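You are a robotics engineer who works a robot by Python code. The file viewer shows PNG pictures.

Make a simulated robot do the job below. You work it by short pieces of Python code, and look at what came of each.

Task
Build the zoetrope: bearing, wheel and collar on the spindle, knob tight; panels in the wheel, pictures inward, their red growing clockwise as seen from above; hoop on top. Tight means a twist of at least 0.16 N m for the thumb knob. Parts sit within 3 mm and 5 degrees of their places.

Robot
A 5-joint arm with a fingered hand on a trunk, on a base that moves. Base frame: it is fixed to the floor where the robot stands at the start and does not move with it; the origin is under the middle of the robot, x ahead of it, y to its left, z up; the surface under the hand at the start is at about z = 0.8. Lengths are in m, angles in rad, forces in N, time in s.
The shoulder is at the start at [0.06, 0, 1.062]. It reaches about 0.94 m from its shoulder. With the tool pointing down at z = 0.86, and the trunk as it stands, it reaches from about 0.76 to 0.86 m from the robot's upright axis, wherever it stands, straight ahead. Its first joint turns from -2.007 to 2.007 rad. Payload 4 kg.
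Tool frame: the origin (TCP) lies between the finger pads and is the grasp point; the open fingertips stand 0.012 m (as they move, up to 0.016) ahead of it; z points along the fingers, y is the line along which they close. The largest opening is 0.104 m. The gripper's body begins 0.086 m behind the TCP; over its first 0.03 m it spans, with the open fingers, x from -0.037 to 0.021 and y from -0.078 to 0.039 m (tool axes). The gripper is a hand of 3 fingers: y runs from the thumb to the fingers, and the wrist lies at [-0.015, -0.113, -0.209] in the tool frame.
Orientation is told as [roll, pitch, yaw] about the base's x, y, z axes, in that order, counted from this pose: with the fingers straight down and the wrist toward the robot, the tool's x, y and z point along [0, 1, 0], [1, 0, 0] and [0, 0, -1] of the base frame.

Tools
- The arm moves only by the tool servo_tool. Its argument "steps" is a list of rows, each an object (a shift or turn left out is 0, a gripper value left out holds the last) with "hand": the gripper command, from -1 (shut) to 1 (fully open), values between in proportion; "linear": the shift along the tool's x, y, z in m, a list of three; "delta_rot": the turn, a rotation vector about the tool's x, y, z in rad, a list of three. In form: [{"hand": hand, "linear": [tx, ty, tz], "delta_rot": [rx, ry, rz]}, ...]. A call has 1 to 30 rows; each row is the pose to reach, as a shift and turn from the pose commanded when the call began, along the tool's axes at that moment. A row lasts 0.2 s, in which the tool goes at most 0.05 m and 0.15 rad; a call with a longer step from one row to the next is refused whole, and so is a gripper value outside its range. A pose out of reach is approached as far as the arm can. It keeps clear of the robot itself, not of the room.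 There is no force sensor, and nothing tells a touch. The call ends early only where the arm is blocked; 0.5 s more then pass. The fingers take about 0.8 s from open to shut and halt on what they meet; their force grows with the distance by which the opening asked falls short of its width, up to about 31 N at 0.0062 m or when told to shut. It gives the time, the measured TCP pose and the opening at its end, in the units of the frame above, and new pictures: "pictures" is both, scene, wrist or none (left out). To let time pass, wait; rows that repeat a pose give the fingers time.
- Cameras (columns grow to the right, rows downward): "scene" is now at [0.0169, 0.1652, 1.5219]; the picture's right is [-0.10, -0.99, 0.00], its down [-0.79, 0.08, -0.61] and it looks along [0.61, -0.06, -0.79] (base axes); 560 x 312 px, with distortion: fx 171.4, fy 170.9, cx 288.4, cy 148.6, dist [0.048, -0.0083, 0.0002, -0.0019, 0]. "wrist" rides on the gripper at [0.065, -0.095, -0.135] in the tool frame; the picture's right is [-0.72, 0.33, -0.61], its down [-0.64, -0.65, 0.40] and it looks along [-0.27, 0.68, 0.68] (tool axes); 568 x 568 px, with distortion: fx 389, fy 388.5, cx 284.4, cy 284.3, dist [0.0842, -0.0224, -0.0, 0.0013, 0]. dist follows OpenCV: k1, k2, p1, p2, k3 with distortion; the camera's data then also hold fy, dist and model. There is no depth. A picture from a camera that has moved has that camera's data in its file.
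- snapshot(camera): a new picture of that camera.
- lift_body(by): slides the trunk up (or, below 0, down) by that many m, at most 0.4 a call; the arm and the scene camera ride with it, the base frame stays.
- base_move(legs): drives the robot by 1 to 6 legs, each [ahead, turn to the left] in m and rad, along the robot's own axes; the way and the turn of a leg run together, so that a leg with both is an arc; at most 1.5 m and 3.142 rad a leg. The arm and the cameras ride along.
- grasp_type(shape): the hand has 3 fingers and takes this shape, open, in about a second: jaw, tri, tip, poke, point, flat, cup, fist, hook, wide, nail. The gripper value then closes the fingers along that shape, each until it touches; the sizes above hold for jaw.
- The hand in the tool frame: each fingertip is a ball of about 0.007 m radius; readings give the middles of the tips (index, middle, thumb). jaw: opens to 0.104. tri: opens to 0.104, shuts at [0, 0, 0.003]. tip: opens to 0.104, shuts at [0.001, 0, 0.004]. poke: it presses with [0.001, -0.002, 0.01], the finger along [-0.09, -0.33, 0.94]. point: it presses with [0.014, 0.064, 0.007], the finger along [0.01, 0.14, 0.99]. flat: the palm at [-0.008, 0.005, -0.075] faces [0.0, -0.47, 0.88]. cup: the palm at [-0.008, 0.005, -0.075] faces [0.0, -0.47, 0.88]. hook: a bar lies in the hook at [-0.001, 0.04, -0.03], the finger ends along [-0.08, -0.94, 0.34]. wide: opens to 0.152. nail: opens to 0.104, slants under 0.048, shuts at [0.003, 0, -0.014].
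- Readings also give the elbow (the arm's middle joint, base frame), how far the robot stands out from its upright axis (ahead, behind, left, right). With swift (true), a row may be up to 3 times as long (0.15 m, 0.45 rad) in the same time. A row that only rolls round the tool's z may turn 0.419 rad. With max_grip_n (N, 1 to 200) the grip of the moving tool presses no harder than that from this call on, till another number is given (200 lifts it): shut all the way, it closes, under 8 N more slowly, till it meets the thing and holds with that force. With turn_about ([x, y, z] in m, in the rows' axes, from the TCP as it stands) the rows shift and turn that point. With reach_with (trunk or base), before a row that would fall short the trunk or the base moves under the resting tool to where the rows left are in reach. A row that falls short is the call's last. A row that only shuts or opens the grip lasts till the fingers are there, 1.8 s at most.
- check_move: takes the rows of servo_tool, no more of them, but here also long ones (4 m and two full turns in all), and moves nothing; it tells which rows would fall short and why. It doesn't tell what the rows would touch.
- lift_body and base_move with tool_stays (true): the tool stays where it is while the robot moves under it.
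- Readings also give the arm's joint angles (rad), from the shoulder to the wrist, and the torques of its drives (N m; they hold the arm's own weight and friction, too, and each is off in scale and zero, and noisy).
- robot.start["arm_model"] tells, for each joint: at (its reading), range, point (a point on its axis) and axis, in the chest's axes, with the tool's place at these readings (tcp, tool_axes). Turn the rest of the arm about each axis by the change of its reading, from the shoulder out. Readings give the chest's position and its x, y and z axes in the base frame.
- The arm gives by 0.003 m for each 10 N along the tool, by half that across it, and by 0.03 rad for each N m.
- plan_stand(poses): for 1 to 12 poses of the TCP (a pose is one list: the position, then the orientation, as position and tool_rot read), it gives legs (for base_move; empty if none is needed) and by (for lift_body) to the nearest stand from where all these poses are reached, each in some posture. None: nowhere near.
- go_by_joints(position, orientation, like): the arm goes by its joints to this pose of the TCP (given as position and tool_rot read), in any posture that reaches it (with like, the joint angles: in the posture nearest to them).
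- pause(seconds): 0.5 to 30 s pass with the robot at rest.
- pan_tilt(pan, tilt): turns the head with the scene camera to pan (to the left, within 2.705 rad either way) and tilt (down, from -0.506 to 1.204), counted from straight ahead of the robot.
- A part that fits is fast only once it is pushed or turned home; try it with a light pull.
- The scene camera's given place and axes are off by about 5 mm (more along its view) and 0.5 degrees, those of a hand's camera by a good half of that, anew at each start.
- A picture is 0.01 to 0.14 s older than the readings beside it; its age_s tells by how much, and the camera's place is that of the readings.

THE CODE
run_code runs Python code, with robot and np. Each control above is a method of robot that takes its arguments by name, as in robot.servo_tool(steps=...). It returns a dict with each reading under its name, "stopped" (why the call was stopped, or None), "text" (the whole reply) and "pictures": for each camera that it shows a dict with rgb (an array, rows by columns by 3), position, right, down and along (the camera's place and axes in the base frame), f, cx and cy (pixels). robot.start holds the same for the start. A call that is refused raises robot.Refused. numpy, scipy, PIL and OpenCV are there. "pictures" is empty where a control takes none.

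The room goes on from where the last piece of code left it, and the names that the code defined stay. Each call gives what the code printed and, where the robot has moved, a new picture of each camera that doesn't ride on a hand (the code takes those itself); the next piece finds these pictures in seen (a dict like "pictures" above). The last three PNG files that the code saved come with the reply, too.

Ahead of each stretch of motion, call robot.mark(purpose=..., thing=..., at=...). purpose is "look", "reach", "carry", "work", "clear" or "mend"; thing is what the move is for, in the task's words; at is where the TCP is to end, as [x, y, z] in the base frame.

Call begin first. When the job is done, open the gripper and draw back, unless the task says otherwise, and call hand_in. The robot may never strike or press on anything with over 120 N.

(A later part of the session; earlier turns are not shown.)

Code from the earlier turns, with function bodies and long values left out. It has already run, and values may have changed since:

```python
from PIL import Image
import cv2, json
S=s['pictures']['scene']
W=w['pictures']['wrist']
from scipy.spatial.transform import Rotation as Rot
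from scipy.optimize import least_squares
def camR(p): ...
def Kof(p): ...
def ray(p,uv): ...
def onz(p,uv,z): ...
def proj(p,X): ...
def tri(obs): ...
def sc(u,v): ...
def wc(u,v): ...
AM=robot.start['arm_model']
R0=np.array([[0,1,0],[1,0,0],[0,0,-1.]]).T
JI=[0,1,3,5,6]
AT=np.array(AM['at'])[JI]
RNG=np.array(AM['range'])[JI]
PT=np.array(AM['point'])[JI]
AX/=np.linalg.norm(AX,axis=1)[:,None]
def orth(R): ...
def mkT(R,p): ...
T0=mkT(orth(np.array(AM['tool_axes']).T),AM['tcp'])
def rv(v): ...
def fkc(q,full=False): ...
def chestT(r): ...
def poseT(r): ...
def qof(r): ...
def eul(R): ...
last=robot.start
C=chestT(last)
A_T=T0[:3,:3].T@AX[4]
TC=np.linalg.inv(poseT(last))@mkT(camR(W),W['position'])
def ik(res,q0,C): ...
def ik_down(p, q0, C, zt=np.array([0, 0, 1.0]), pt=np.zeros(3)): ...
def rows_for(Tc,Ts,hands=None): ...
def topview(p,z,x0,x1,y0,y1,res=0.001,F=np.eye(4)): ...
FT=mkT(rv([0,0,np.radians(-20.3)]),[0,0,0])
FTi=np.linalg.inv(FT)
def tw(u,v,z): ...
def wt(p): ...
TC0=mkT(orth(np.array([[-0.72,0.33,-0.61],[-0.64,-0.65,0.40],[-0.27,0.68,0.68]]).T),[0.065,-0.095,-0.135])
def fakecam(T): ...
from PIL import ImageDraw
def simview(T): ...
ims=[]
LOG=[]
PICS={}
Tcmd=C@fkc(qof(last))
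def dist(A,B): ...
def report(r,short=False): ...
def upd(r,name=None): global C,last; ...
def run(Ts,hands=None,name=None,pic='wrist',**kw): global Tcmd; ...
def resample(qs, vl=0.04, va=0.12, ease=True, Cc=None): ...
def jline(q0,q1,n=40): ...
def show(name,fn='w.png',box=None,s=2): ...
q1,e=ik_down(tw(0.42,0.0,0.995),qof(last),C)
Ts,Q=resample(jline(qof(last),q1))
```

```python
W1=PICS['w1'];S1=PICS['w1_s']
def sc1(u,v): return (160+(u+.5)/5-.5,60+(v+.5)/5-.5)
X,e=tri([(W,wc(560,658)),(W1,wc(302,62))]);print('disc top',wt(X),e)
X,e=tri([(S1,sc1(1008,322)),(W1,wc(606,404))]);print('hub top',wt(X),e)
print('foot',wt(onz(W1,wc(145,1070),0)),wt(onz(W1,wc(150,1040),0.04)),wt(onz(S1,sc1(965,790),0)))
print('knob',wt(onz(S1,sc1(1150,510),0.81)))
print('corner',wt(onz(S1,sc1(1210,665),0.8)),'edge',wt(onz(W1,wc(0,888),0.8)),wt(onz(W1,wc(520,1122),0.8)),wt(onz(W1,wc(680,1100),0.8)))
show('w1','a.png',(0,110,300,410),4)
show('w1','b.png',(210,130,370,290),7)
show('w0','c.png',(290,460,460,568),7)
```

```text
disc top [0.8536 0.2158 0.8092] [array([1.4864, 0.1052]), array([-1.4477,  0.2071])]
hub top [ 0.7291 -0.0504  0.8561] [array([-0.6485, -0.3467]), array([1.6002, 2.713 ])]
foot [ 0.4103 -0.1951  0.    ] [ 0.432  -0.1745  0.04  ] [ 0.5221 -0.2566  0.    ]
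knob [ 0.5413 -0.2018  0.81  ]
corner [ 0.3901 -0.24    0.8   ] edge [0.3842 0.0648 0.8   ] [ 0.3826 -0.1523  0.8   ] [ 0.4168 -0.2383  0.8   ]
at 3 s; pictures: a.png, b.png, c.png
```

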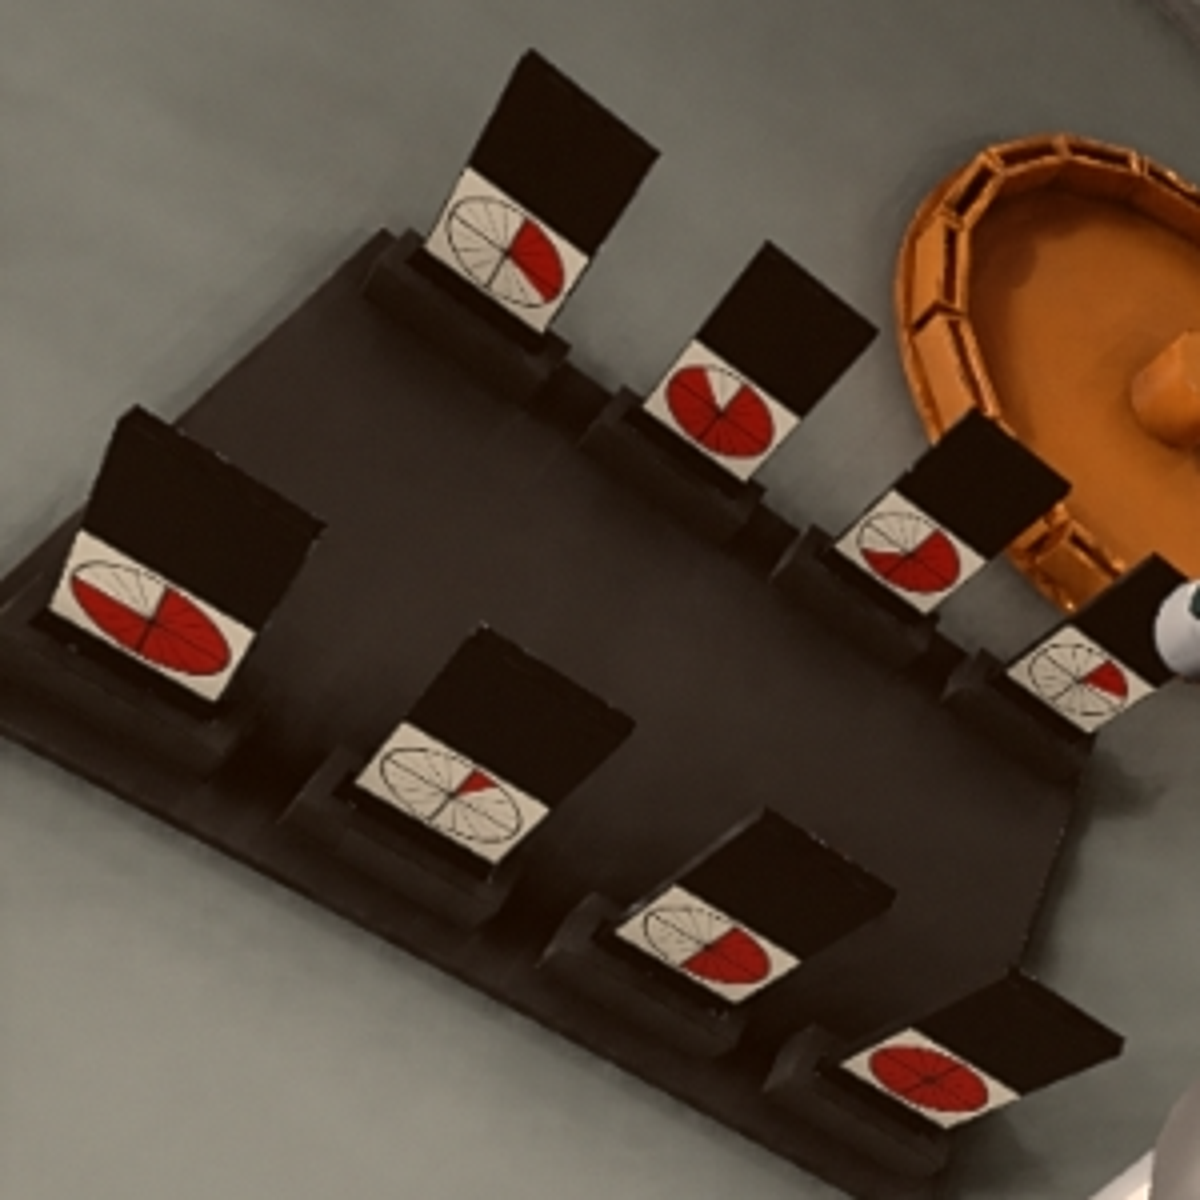

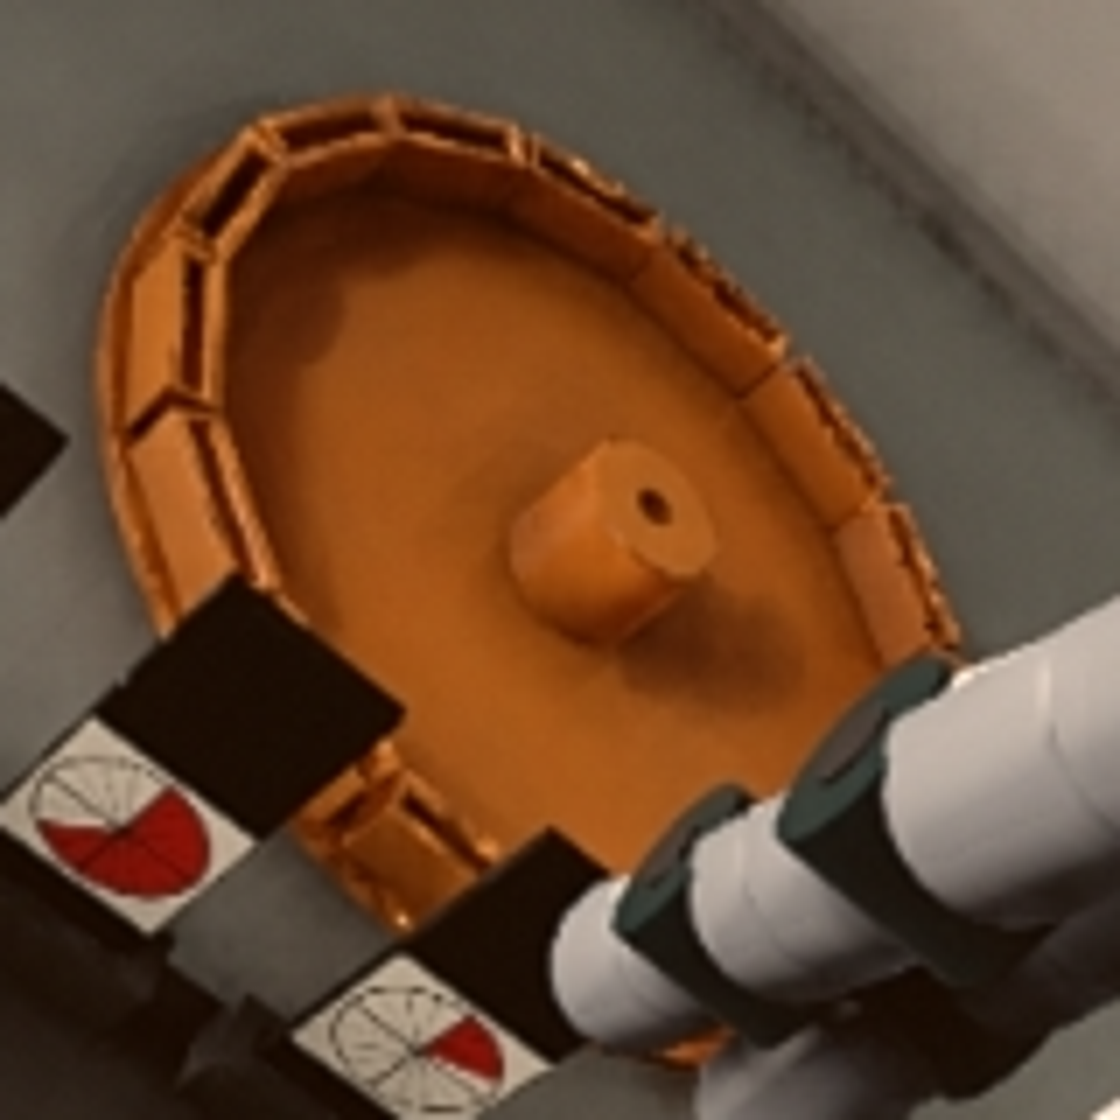

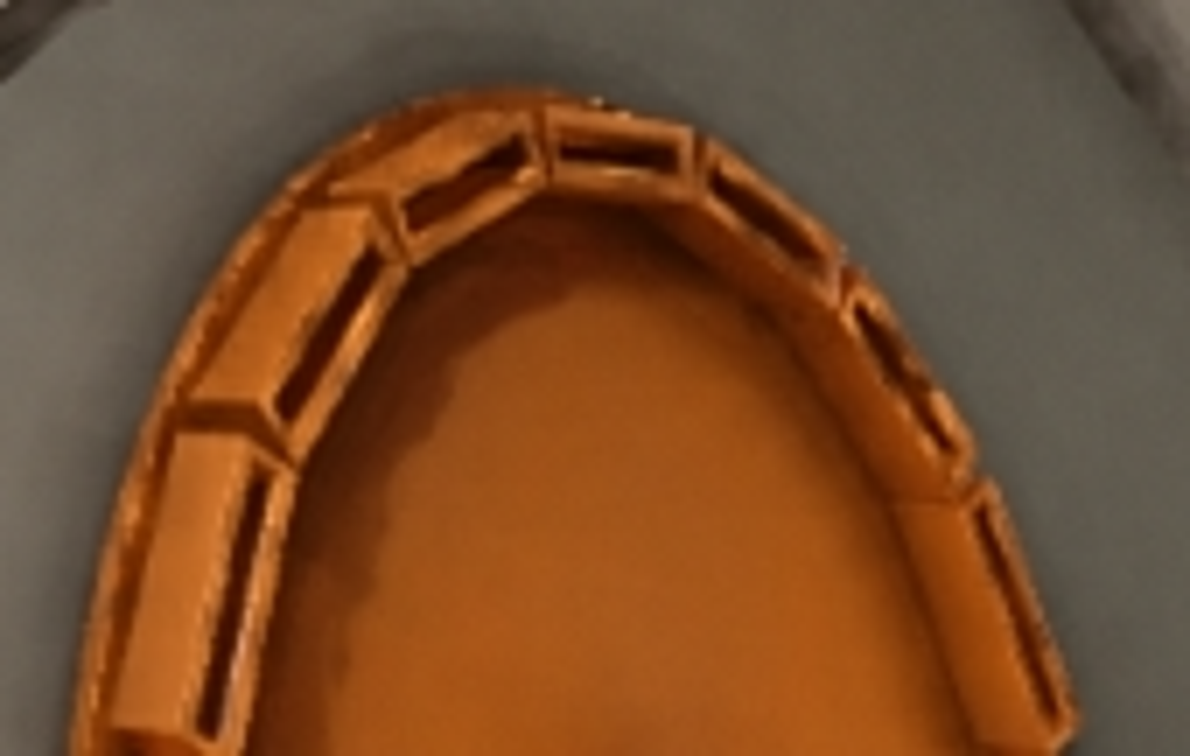

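```python
def base(legs,name=None):
    global Tcmd
    Cold=C.copy(); r=robot.base_move(legs=legs)
    Tcmd=chestT(r)@np.linalg.inv(Cold)@Tcmd
    upd(r,name); report(r); print(r['robot x, y, heading'],'shoulder',wt((C@[0.06,0,0,1])[:3]),'heading',np.degrees(np.arctan2(C[1,0],C[0,0]))+20.3)
    return r
def snap(name,cam='wrist'):
    r=robot.snapshot(camera=cam); p=r['pictures'][cam]
    p['T']=poseT(last);p['q']=qof(last);p['C']=C.copy();p['tips']=np.array(last['fingertips']);p['Tcmd']=Tcmd.copy();PICS[name]=p
    return p
Cn=mkT(rv([0,0,0.83]),[0.1*np.cos(.415),0.1*np.sin(.415),C[2,3]])
robot.mark(purpose='reach',thing='bearing',at=list(map(float,(Cn@fkc(qof(last)))[:3,3])))
r=base([[0.103,0.83]],'w2')
print(r['text'])
snap('w2');show('w2'); show('w2_s','s.png',None,2.5)
```

```text
t=5.3 stop None tab [0.3584 0.3777 0.9961] grip 0.1036 q [ 0.456 -0.25   2.506  0.236 -0.002]
   err mm(table) [0.2 1.  1.5] rot mrad(tool) [-4.8 -1.1  1.1] chest [0.0922, 0.0395, 1.0616] tq [-0.56 -4.35 -7.02 -0.64  0.13]
[0.093, 0.044, 0.825] shoulder [0.0958 0.1245 1.0616] heading 67.47207927819063
clock: 5.3
position: [0.4672, 0.2299, 0.9961]
tool_rot: [-0.001, -0.005, 0.369]
grip_width: 0.1036
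shape: jaw
fingertips: [[0.0062, 0.0576, 0.0032], [-0.0112, 0.0588, 0.0036], [0.0002, -0.0592, 0.0022]]
joint angles: [0.456, -0.25, 0.0, 2.506, 0.0, 0.236, -0.002]
joint torques: [-0.56, -4.35, -0.04, -7.02, -0.03, -0.64, 0.13]
elbow: [0.0862, 0.0673, 1.4003]
trunk travel left (down, up): [-0.575, 0.415]
robot x, y, heading: [0.093, 0.044, 0.825]
stands out: [0.461, 0.286, 0.326, 0.326]
chest position: [0.0922, 0.0395, 1.0616]
chest axes: [[0.6798, 0.7334, 0.0002], [-0.7334, 0.6798, 0.0], [-0.0001, -0.0001, 1.0]]
head pan, tilt: [-0.101, 0.909]
at 5 s; pictures: scene, w.png, s.png
```

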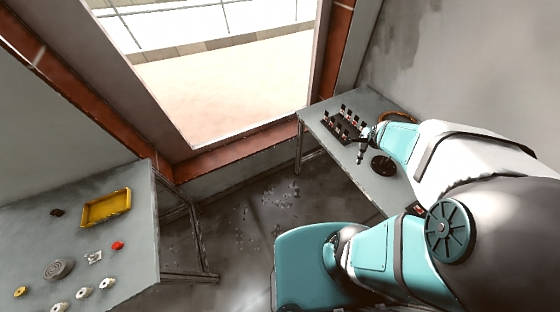

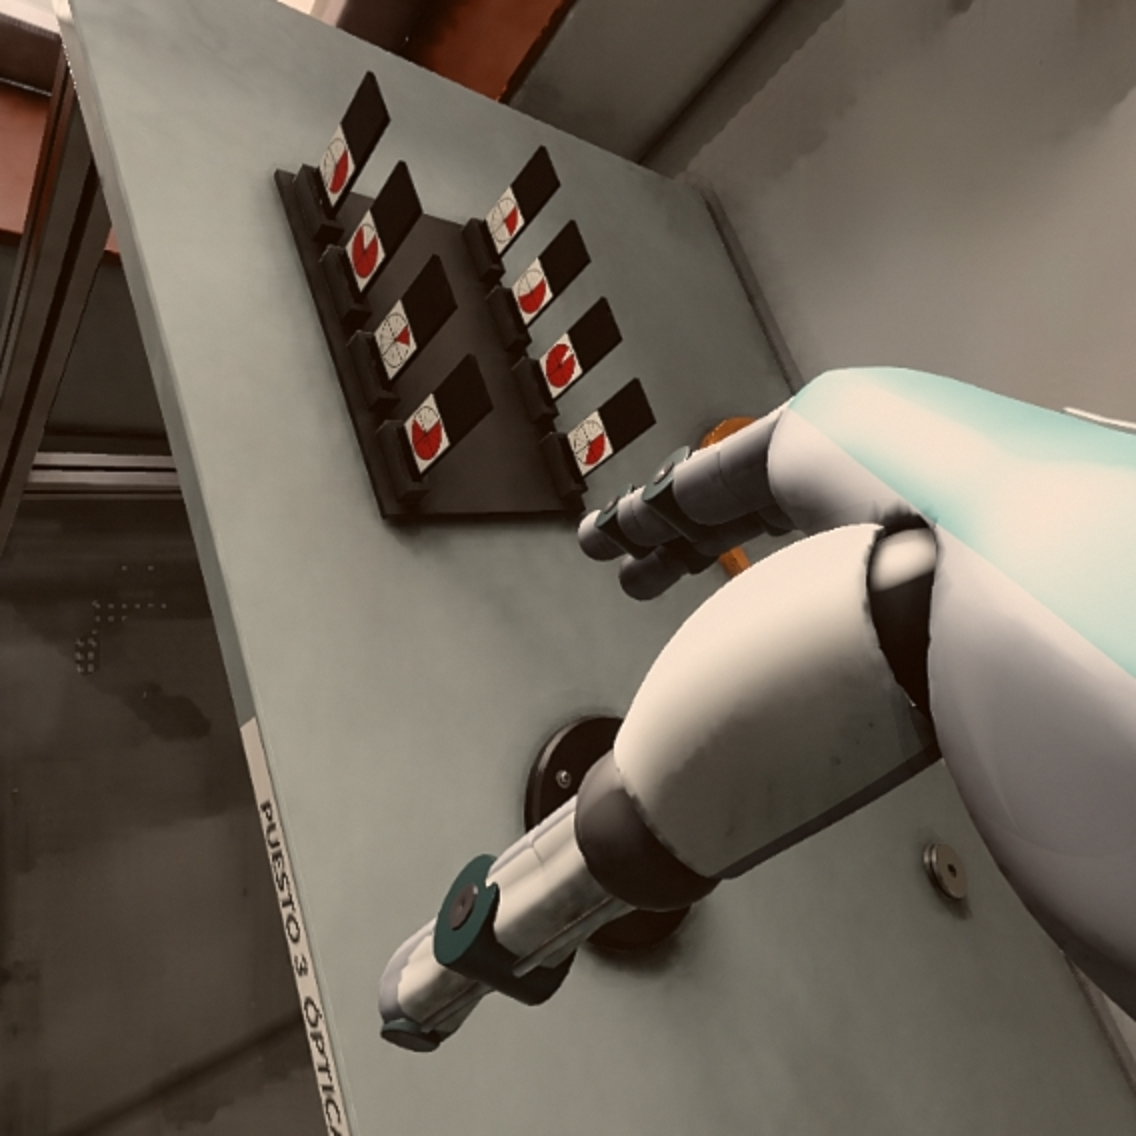

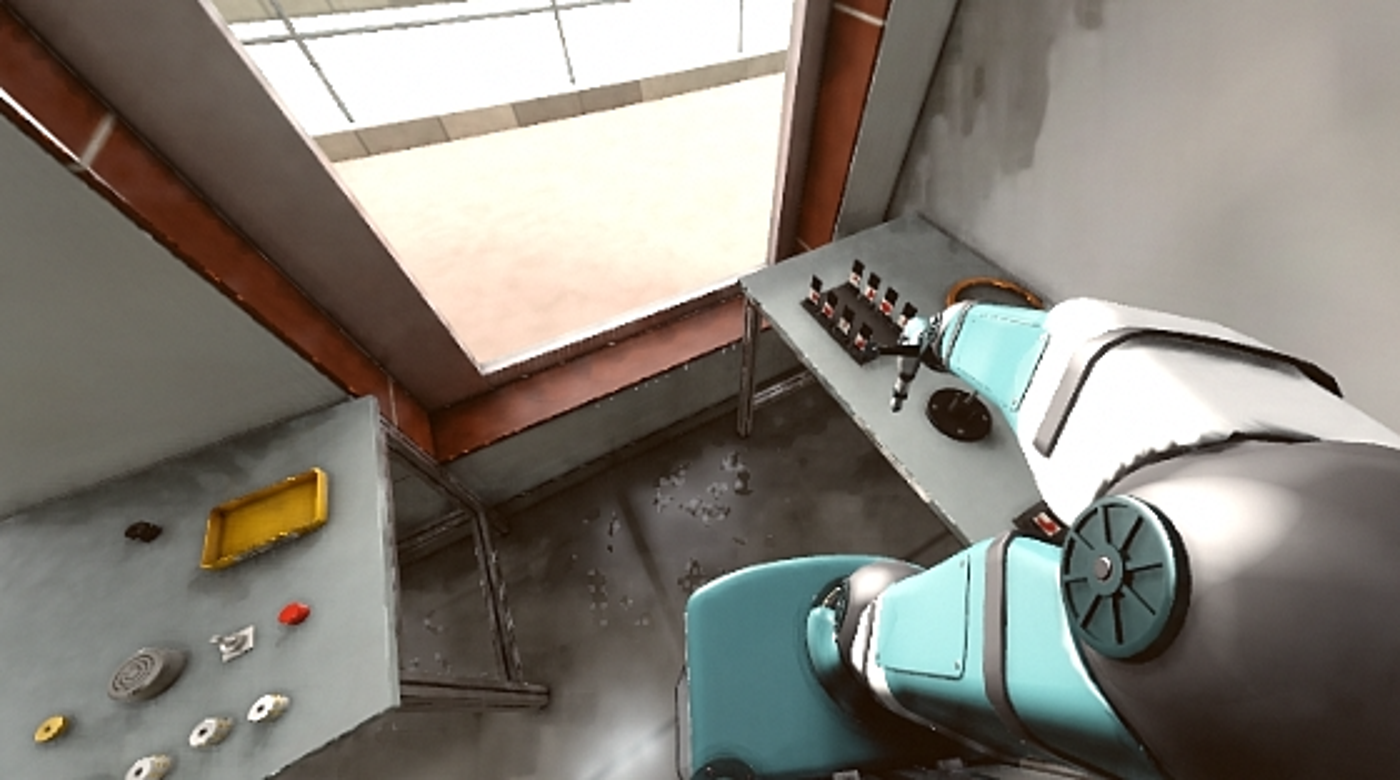

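```python
W2=PICS['w2'];S2=PICS['w2_s']
print('other table corner',wt(onz(S2,(395/2.5,710/2.5),0.8)),wt(onz(S2,(375/2.5,398/2.5),0.8)),'foot',wt(onz(S2,(548/2.5,697/2.5),0)))
X,e=tri([(W,wc(560,658)),(W1,wc(302,62)),(W2,wc(952,870))]);print('disc top',wt(X),e)
def up(im,s): return cv2.resize(im,None,fx=s,fy=s,interpolation=cv2.INTER_CUBIC)
def quad(p,uv,s=6,thr=85,rad=45):
    u,v=int(uv[0]),int(uv[1]); u0,v0=max(0,u-rad),max(0,v-rad)
    im=up(p['rgb'][v0:v+rad,u0:u+rad],s).astype(int)
    m=((im[...,0]>135)&(im[...,1]>120))|((im[...,0]>80)&(im[...,0]>2.5*im[...,1])&(im[...,1]<45))
    m=cv2.morphologyEx(m.astype(np.uint8),cv2.MORPH_CLOSE,np.ones((9,9),np.uint8))
    n,lab=cv2.connectedComponents(m); 
    yy,xx=np.nonzero(lab); i=np.argmin((xx-(uv[0]-u0)*s)**2+(yy-(uv[1]-v0)*s)**2)
    c=cv2.convexHull(np.argwhere(lab==lab[yy[i],xx[i]])[:,::-1].astype(np.int32))
    for eps in np.arange(2,40,1.):
        a=cv2.approxPolyDP(c,eps,True)
        if len(a)<=4: break
    a=(a.reshape(-1,2)+.5)/s-.5+[u0,v0]
    return a
cent={'RB0':('w1',254,346),'RB1':('w1',360,426),'RB2':('w1',454,496),'RB3':('w1',539,560),'RF0':('w1',76,528),'RF1':('w1',226,617),'RF2':('w1',354,692),'RF3':('w1',465,760),
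 'LB0':('w2',590,443),'LB1':('w2',561,366),'LB2':('w2',532,291),'LB3':('w2',504,220),'LF0':('w2',426,434),'LF1':('w2',395,340),'LF2':('w2',365,251),'LF3':('w2',336,165)}
def onu(p,uv,u):
    d=ray(p,uv)@FT[:3,:3]; o=wt(p['position']); t=(u-o[0])/d[:,0]; return (o+d*t[:,None]).squeeze()
tiles=[];QU={}
for k,(nm,a,b) in cent.items():
    p=PICS[nm]; u=0.485 if k[1]=='F' else 0.605
    c=onu(p,wc(a,b),u)
    vs=np.linspace(0.024,-0.024,240);zs=np.linspace(0.055,-0.035,450)
    V,Z=np.meshgrid(vs,zs); P=np.c_[np.full(V.size,u),c[1]+V.ravel(),c[2]+Z.ravel()]@FT[:3,:3].T
    uv=proj(p,P).astype(np.float32)
    t=cv2.remap(p['rgb'],uv[:,0].reshape(V.shape),uv[:,1].reshape(V.shape),cv2.INTER_CUBIC)
    t=(255*(t/255.)**0.7).astype(np.uint8)
    cv2.putText(t,k,(5,20),0,0.7,(255,255,0),2); tiles.append(t); print(k,c)
Image.fromarray(np.vstack([np.hstack(tiles[:8]),np.hstack(tiles[8:])])).save('a.png')
```

```text
other table corner [-0.4363  0.355   0.8   ] [-0.4411  0.9093  0.8   ] foot [-0.4757  0.4091  0.    ]
disc top [0.8551 0.2162 0.8079] [array([ 1.317 , -0.3781]), array([-1.5541,  0.5173]), array([0.3383, 0.3319])]
RB0 [0.605  0.1191 0.8389]
RB1 [0.605  0.0625 0.839 ]
RB2 [0.605  0.0063 0.8397]
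RB3 [ 0.605  -0.0505  0.8399]
RF0 [0.485  0.1185 0.8354]
RF1 [0.485  0.0606 0.8357]
RF2 [0.485  0.0036 0.8375]
RF3 [ 0.485  -0.0535  0.8378]
LB0 [0.605  0.5598 0.834 ]
LB1 [0.605  0.6177 0.8341]
LB2 [0.605  0.6774 0.8333]
LB3 [0.605  0.7368 0.8321]
LF0 [0.485  0.5617 0.8284]
LF1 [0.485  0.6217 0.828 ]
LF2 [0.485  0.682  0.8272]
LF3 [0.485  0.7433 0.8264]
at 5 s; pictures: a.png
```

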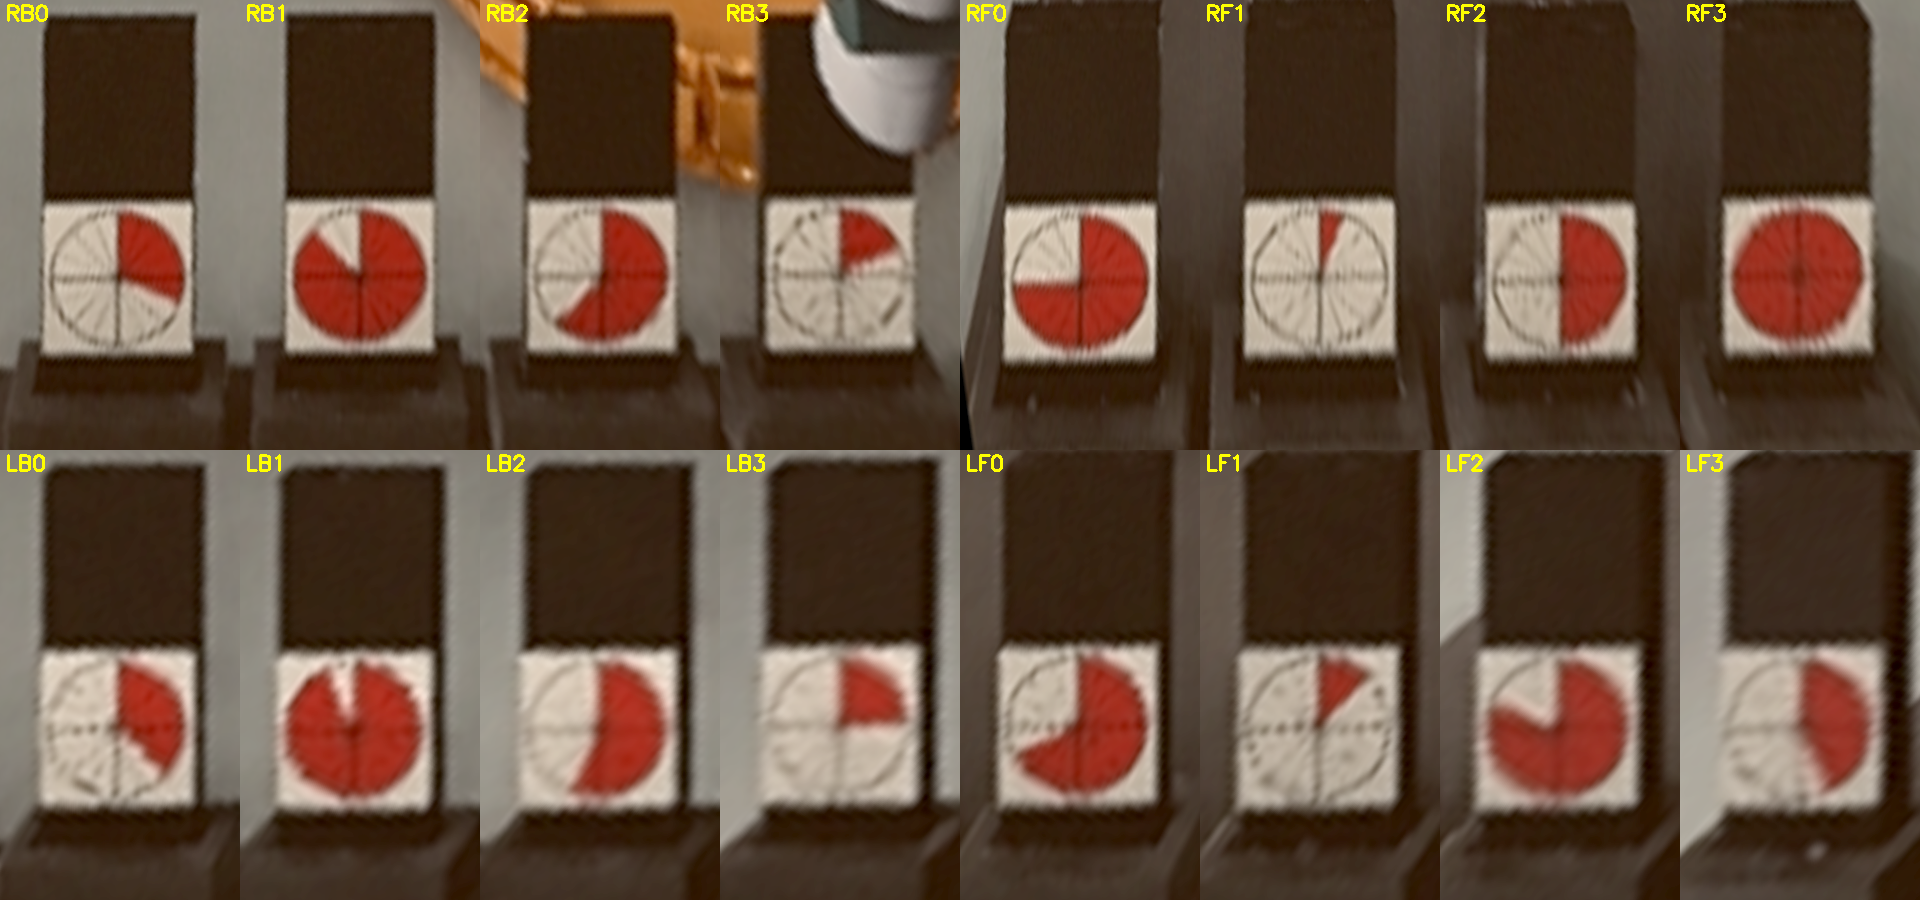

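```python
RANK=dict(RB0=5,RB1=14,RB2=10,RB3=3,RF0=12,RF1=1,RF2=8,RF3=16,LB0=6,LB1=15,LB2=9,LB3=4,LF0=11,LF1=2,LF2=13,LF3=7)
def qcmd():
    q,e=ik(lambda T:np.r_[T[:3,3]-Tcmd[:3,3],0.2*Rot.from_matrix(T[:3,:3]@Tcmd[:3,:3].T).as_rotvec()],qof(last),C); return q
def hcmd(w): return float(np.clip(2*w/0.104-1,-1,1))
qa,e=ik_down(tw(0.50,0.305,0.965),qof(last),C);print(qa,e)
Ts,Q=resample(jline(qcmd(),qa))
robot.mark(purpose='reach',thing='bearing',at=list(map(float,tw(0.855,0.216,0.812))))
r=run(Ts,[hcmd(0.056)]*len(Ts),name='w3')
print(r['fingertips'])
show('w3')
def crop(name,uv,rad,s):
    im=Image.fromarray(PICS[name]['rgb']).crop((int(uv[0])-rad,int(uv[1])-rad,int(uv[0])+rad,int(uv[1])+rad)); return np.array(im.resize((2*rad*s,2*rad*s),Image.BICUBIC))
Image.fromarray(np.hstack([crop('w0',(280,329),25,10),crop('w1',(150,31),25,10),crop('w0',(224,265),25,10)])).save('a.png')
```

```text
[ 0.7915  0.0439  2.3141  0.1378 -0.0003] 1.4497565814508562e-08
t=7.1 stop None tab [0.5016 0.3062 0.9648] grip 0.0553 q [ 0.792  0.047  2.309  0.141 -0.002]
   err mm(table) [ 1.6  1.2 -0.2] rot mrad(tool) [ 1.  -2.   0.1] chest [0.0923, 0.0396, 1.0616] tq [-0.13 -9.31 -6.24 -0.72  0.04]
[[0.0065, 0.0352, 0.004], [-0.0113, 0.035, 0.0036], [0.0, -0.036, 0.003]]
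at 7 s; pictures: scene, w.png, a.png
```

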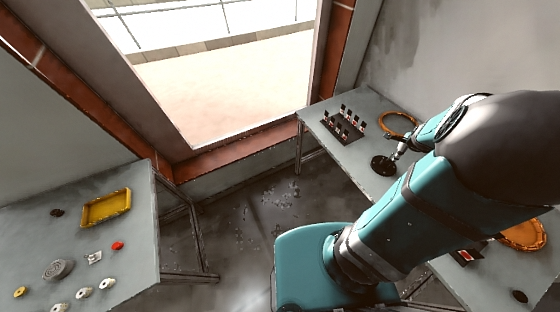

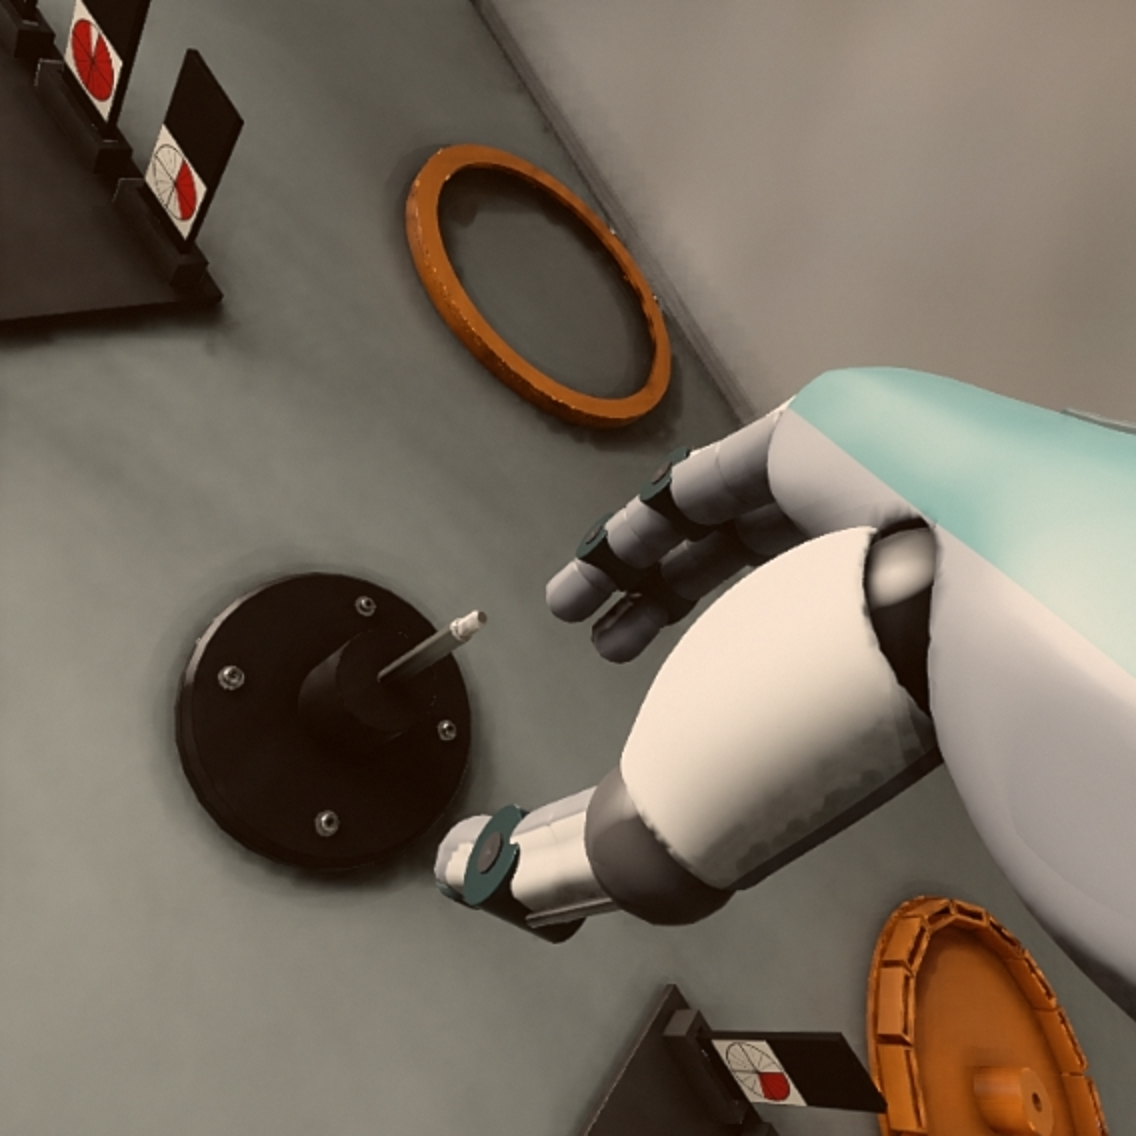

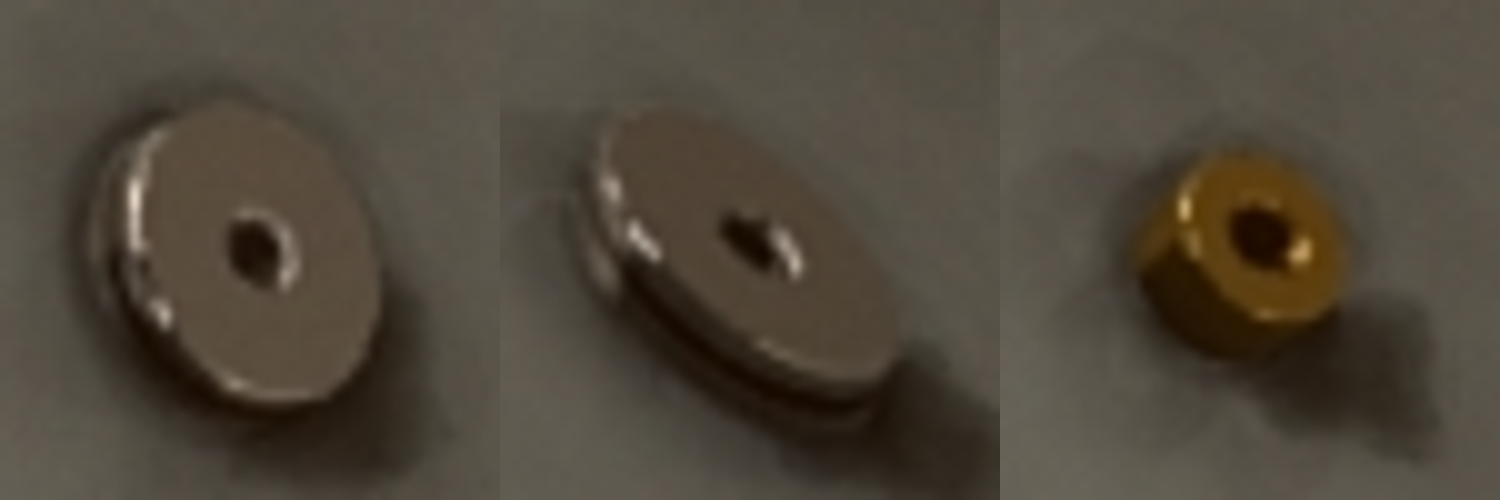

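```python
for n in ('w0','w1','w2','w3'):
    p=PICS[n]; M=mkT(camR(p),p['position'])
    for nm,T in (('read',p['T']),('fk',p['C']@fkc(p['q'])),('cmd',p['Tcmd'])):
        D=np.linalg.inv(T)@M; print(n,nm,np.round(D[:3,3]*1e3,2),np.round(Rot.from_matrix(D[:3,:3]@TC0[:3,:3].T).as_rotvec()*1e3,2))
def bright(im,g=0.55): return (255*(im/255.)**g).astype(np.uint8)
Image.fromarray(bright(crop('w3',(190,345),75,8))).save('a.png')
def overlay(name,circ=[],pts=[],lines=[],c=None,rad=60,s=8,g=0.7,p=None):
    p=PICS[name] if p is None else p
    u0,v0=int(c[0])-rad,int(c[1])-rad
    im=Image.fromarray(bright(np.array(Image.fromarray(p['rgb']).crop((u0,v0,u0+2*rad,v0+2*rad)).resize((2*rad*s,2*rad*s),Image.BICUBIC)),g))
    d=ImageDraw.Draw(im)
    f=lambda uv:(np.array(uv).reshape(-1,2)-[u0,v0]+.5)*s-.5
    for (uv,r) in circ:
        x,y=f(uv)[0]; d.ellipse([x-r*s,y-r*s,x+r*s,y+r*s],outline=(0,255,0))
    for uv in pts:
        x,y=f(uv)[0]; d.line([x-4,y,x+4,y],fill=(0,255,255)); d.line([x,y-4,x,y+4],fill=(0,255,255))
    for L in lines:
        d.line([tuple(a) for a in f(L)],fill=(0,255,0))
    return np.array(im)
def tipcirc(p):
    out=[]
    for t in p['tips']:
        X=p['T'][:3,:3]@t+p['T'][:3,3]; out.append((proj(p,X),p['f']*0.007/((X-p['position'])@p['along'])))
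    return out
p=PICS['w3'];p0=PICS['w1']
Image.fromarray(np.vstack([np.hstack([overlay('w3',tipcirc(p),c=(300,305),rad=35,s=8),overlay('w3',tipcirc(p),c=(235,430),rad=35,s=8)]),
 np.hstack([overlay('w1',tipcirc(p0),c=(312,275),rad=35,s=8),overlay('w1',tipcirc(p0),c=(212,500),rad=35,s=8)])])).save('b.png')
```

```text
w0 read [  64.49  -95.43 -135.15] [-3.8   1.44 -1.64]
w0 fk [  64.41  -94.99 -134.62] [-3.98 -0.16  0.57]
w0 cmd [  64.41  -94.99 -134.62] [-3.98 -0.16  0.57]
w1 read [  64.74  -94.9  -136.05] [-5.53  1.28 -0.21]
w1 fk [  65.16  -95.63 -134.24] [-4.73  0.17 -0.18]
w1 cmd [  64.95  -94.82 -134.3 ] [-8.53  0.27  0.6 ]
w2 read [  64.24  -93.98 -135.04] [-3.29  1.21 -0.93]
w2 fk [  65.91  -94.36 -135.57] [-4.33  1.23 -0.99]
w2 cmd [  65.1   -93.81 -136.04] [-8.13  0.13  0.2 ]
w3 read [  64.88  -94.5  -135.24] [-3.34  0.56  1.96]
w3 fk [  66.1   -93.94 -134.76] [-3.56 -0.33  2.18]
w3 cmd [  65.71  -92.4  -135.  ] [-2.34 -1.44  2.05]
at 7 s; pictures: a.png, b.png
```

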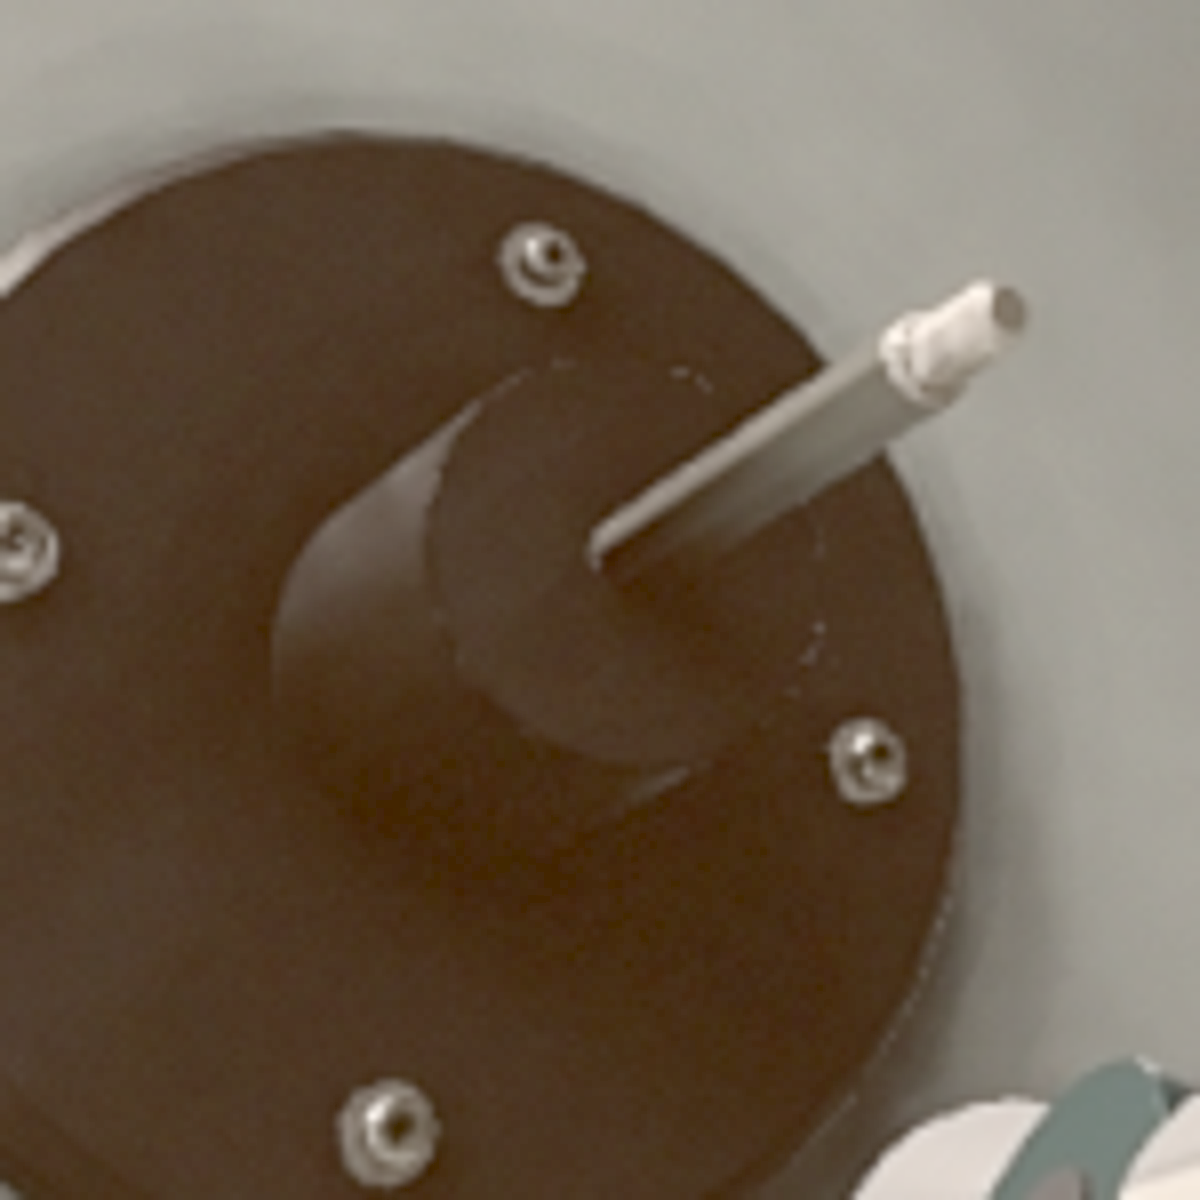

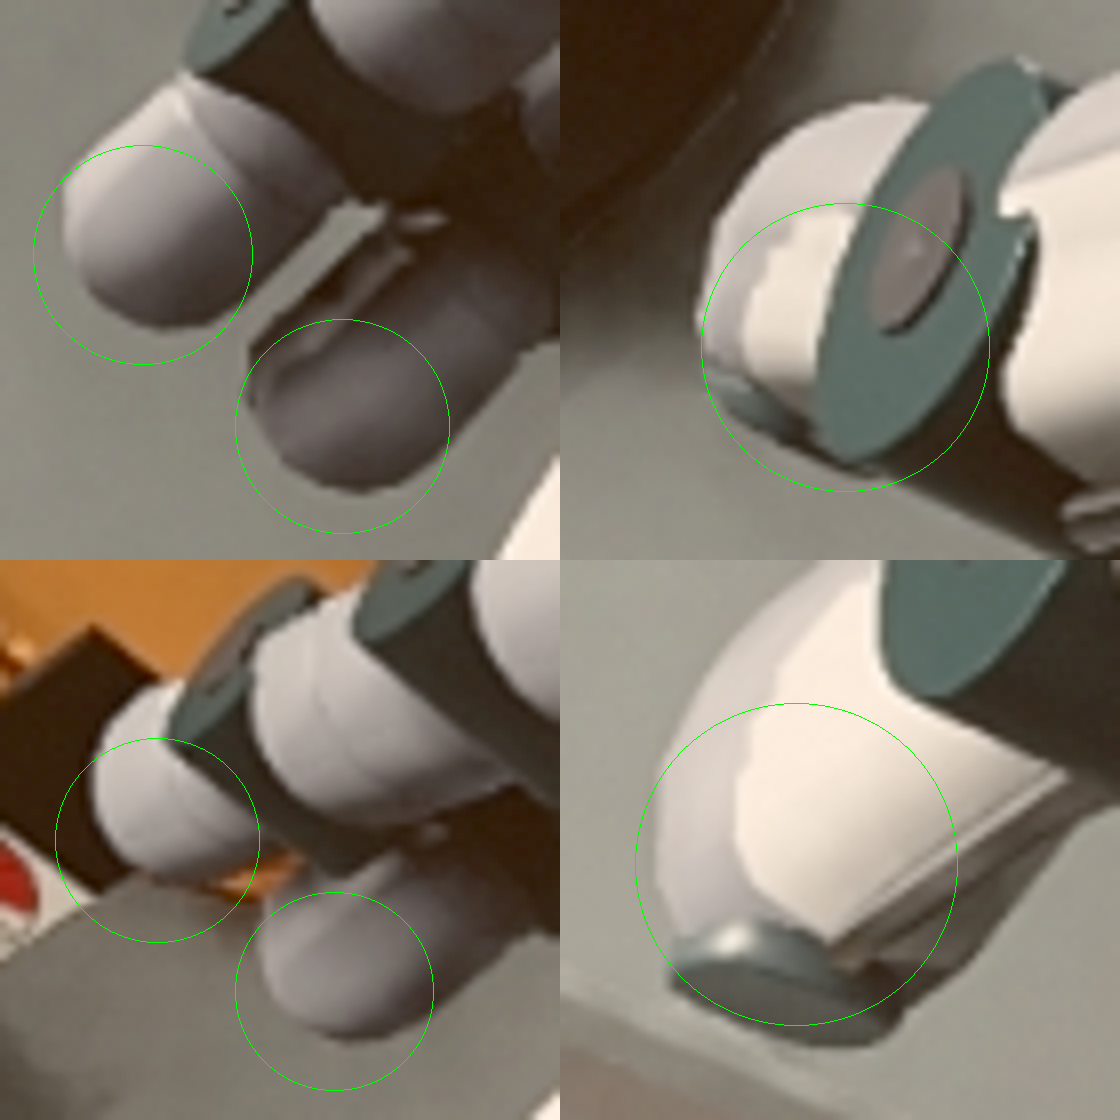

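```python
def cpath(P,qs,solver,n=12):
    # smooth cartesian path through points P (first = start), solver(p,t,q0)->q
    from scipy.interpolate import PchipInterpolator
    P=np.array(P); s=np.r_[0,np.cumsum(np.linalg.norm(np.diff(P,axis=0),axis=1))]; s/=s[-1]
    f=PchipInterpolator(s,P); out=[];q=qs
    for t in np.linspace(0,1,n*(len(P)-1)+1):
        q,e=solver(f(t),t,q); out.append(q)
        if e>1e-3: print('ik err',t,e)
    return out
down=lambda p,t,q: ik_down(p,q,C)
Ts,Q=resample(cpath([Tcmd[:3,3],tw(0.66,0.265,0.95),tw(0.80,0.226,0.90),tw(0.853,0.214,0.855)],qcmd(),down))
print(len(Ts),Q[-1],robot.check_move(steps=rows_for(Tcmd,Ts))['text'])
r=run(Ts,name='w4')
show('w4')
```

```text
11 [ 1.0791  1.0707  0.9703  0.4548 -0.0001] every row is in reach
fingertips at the last pose, as now bent (base frame): [[0.911, -0.098, 0.853], [0.907, -0.114, 0.853], [0.841, -0.086, 0.854]]
t=9.8 stop None tab [0.8538 0.2153 0.8572] grip 0.0553 q [ 1.08   1.072  0.967  0.457 -0.002]
   err mm(table) [0.8 1.3 2.2] rot mrad(tool) [-1.  -2.  -1.4] chest [0.0924, 0.0395, 1.0617] tq [ -0.19 -22.6   -7.56  -0.67   0.02]
at 10 s; pictures: scene, w.png
```

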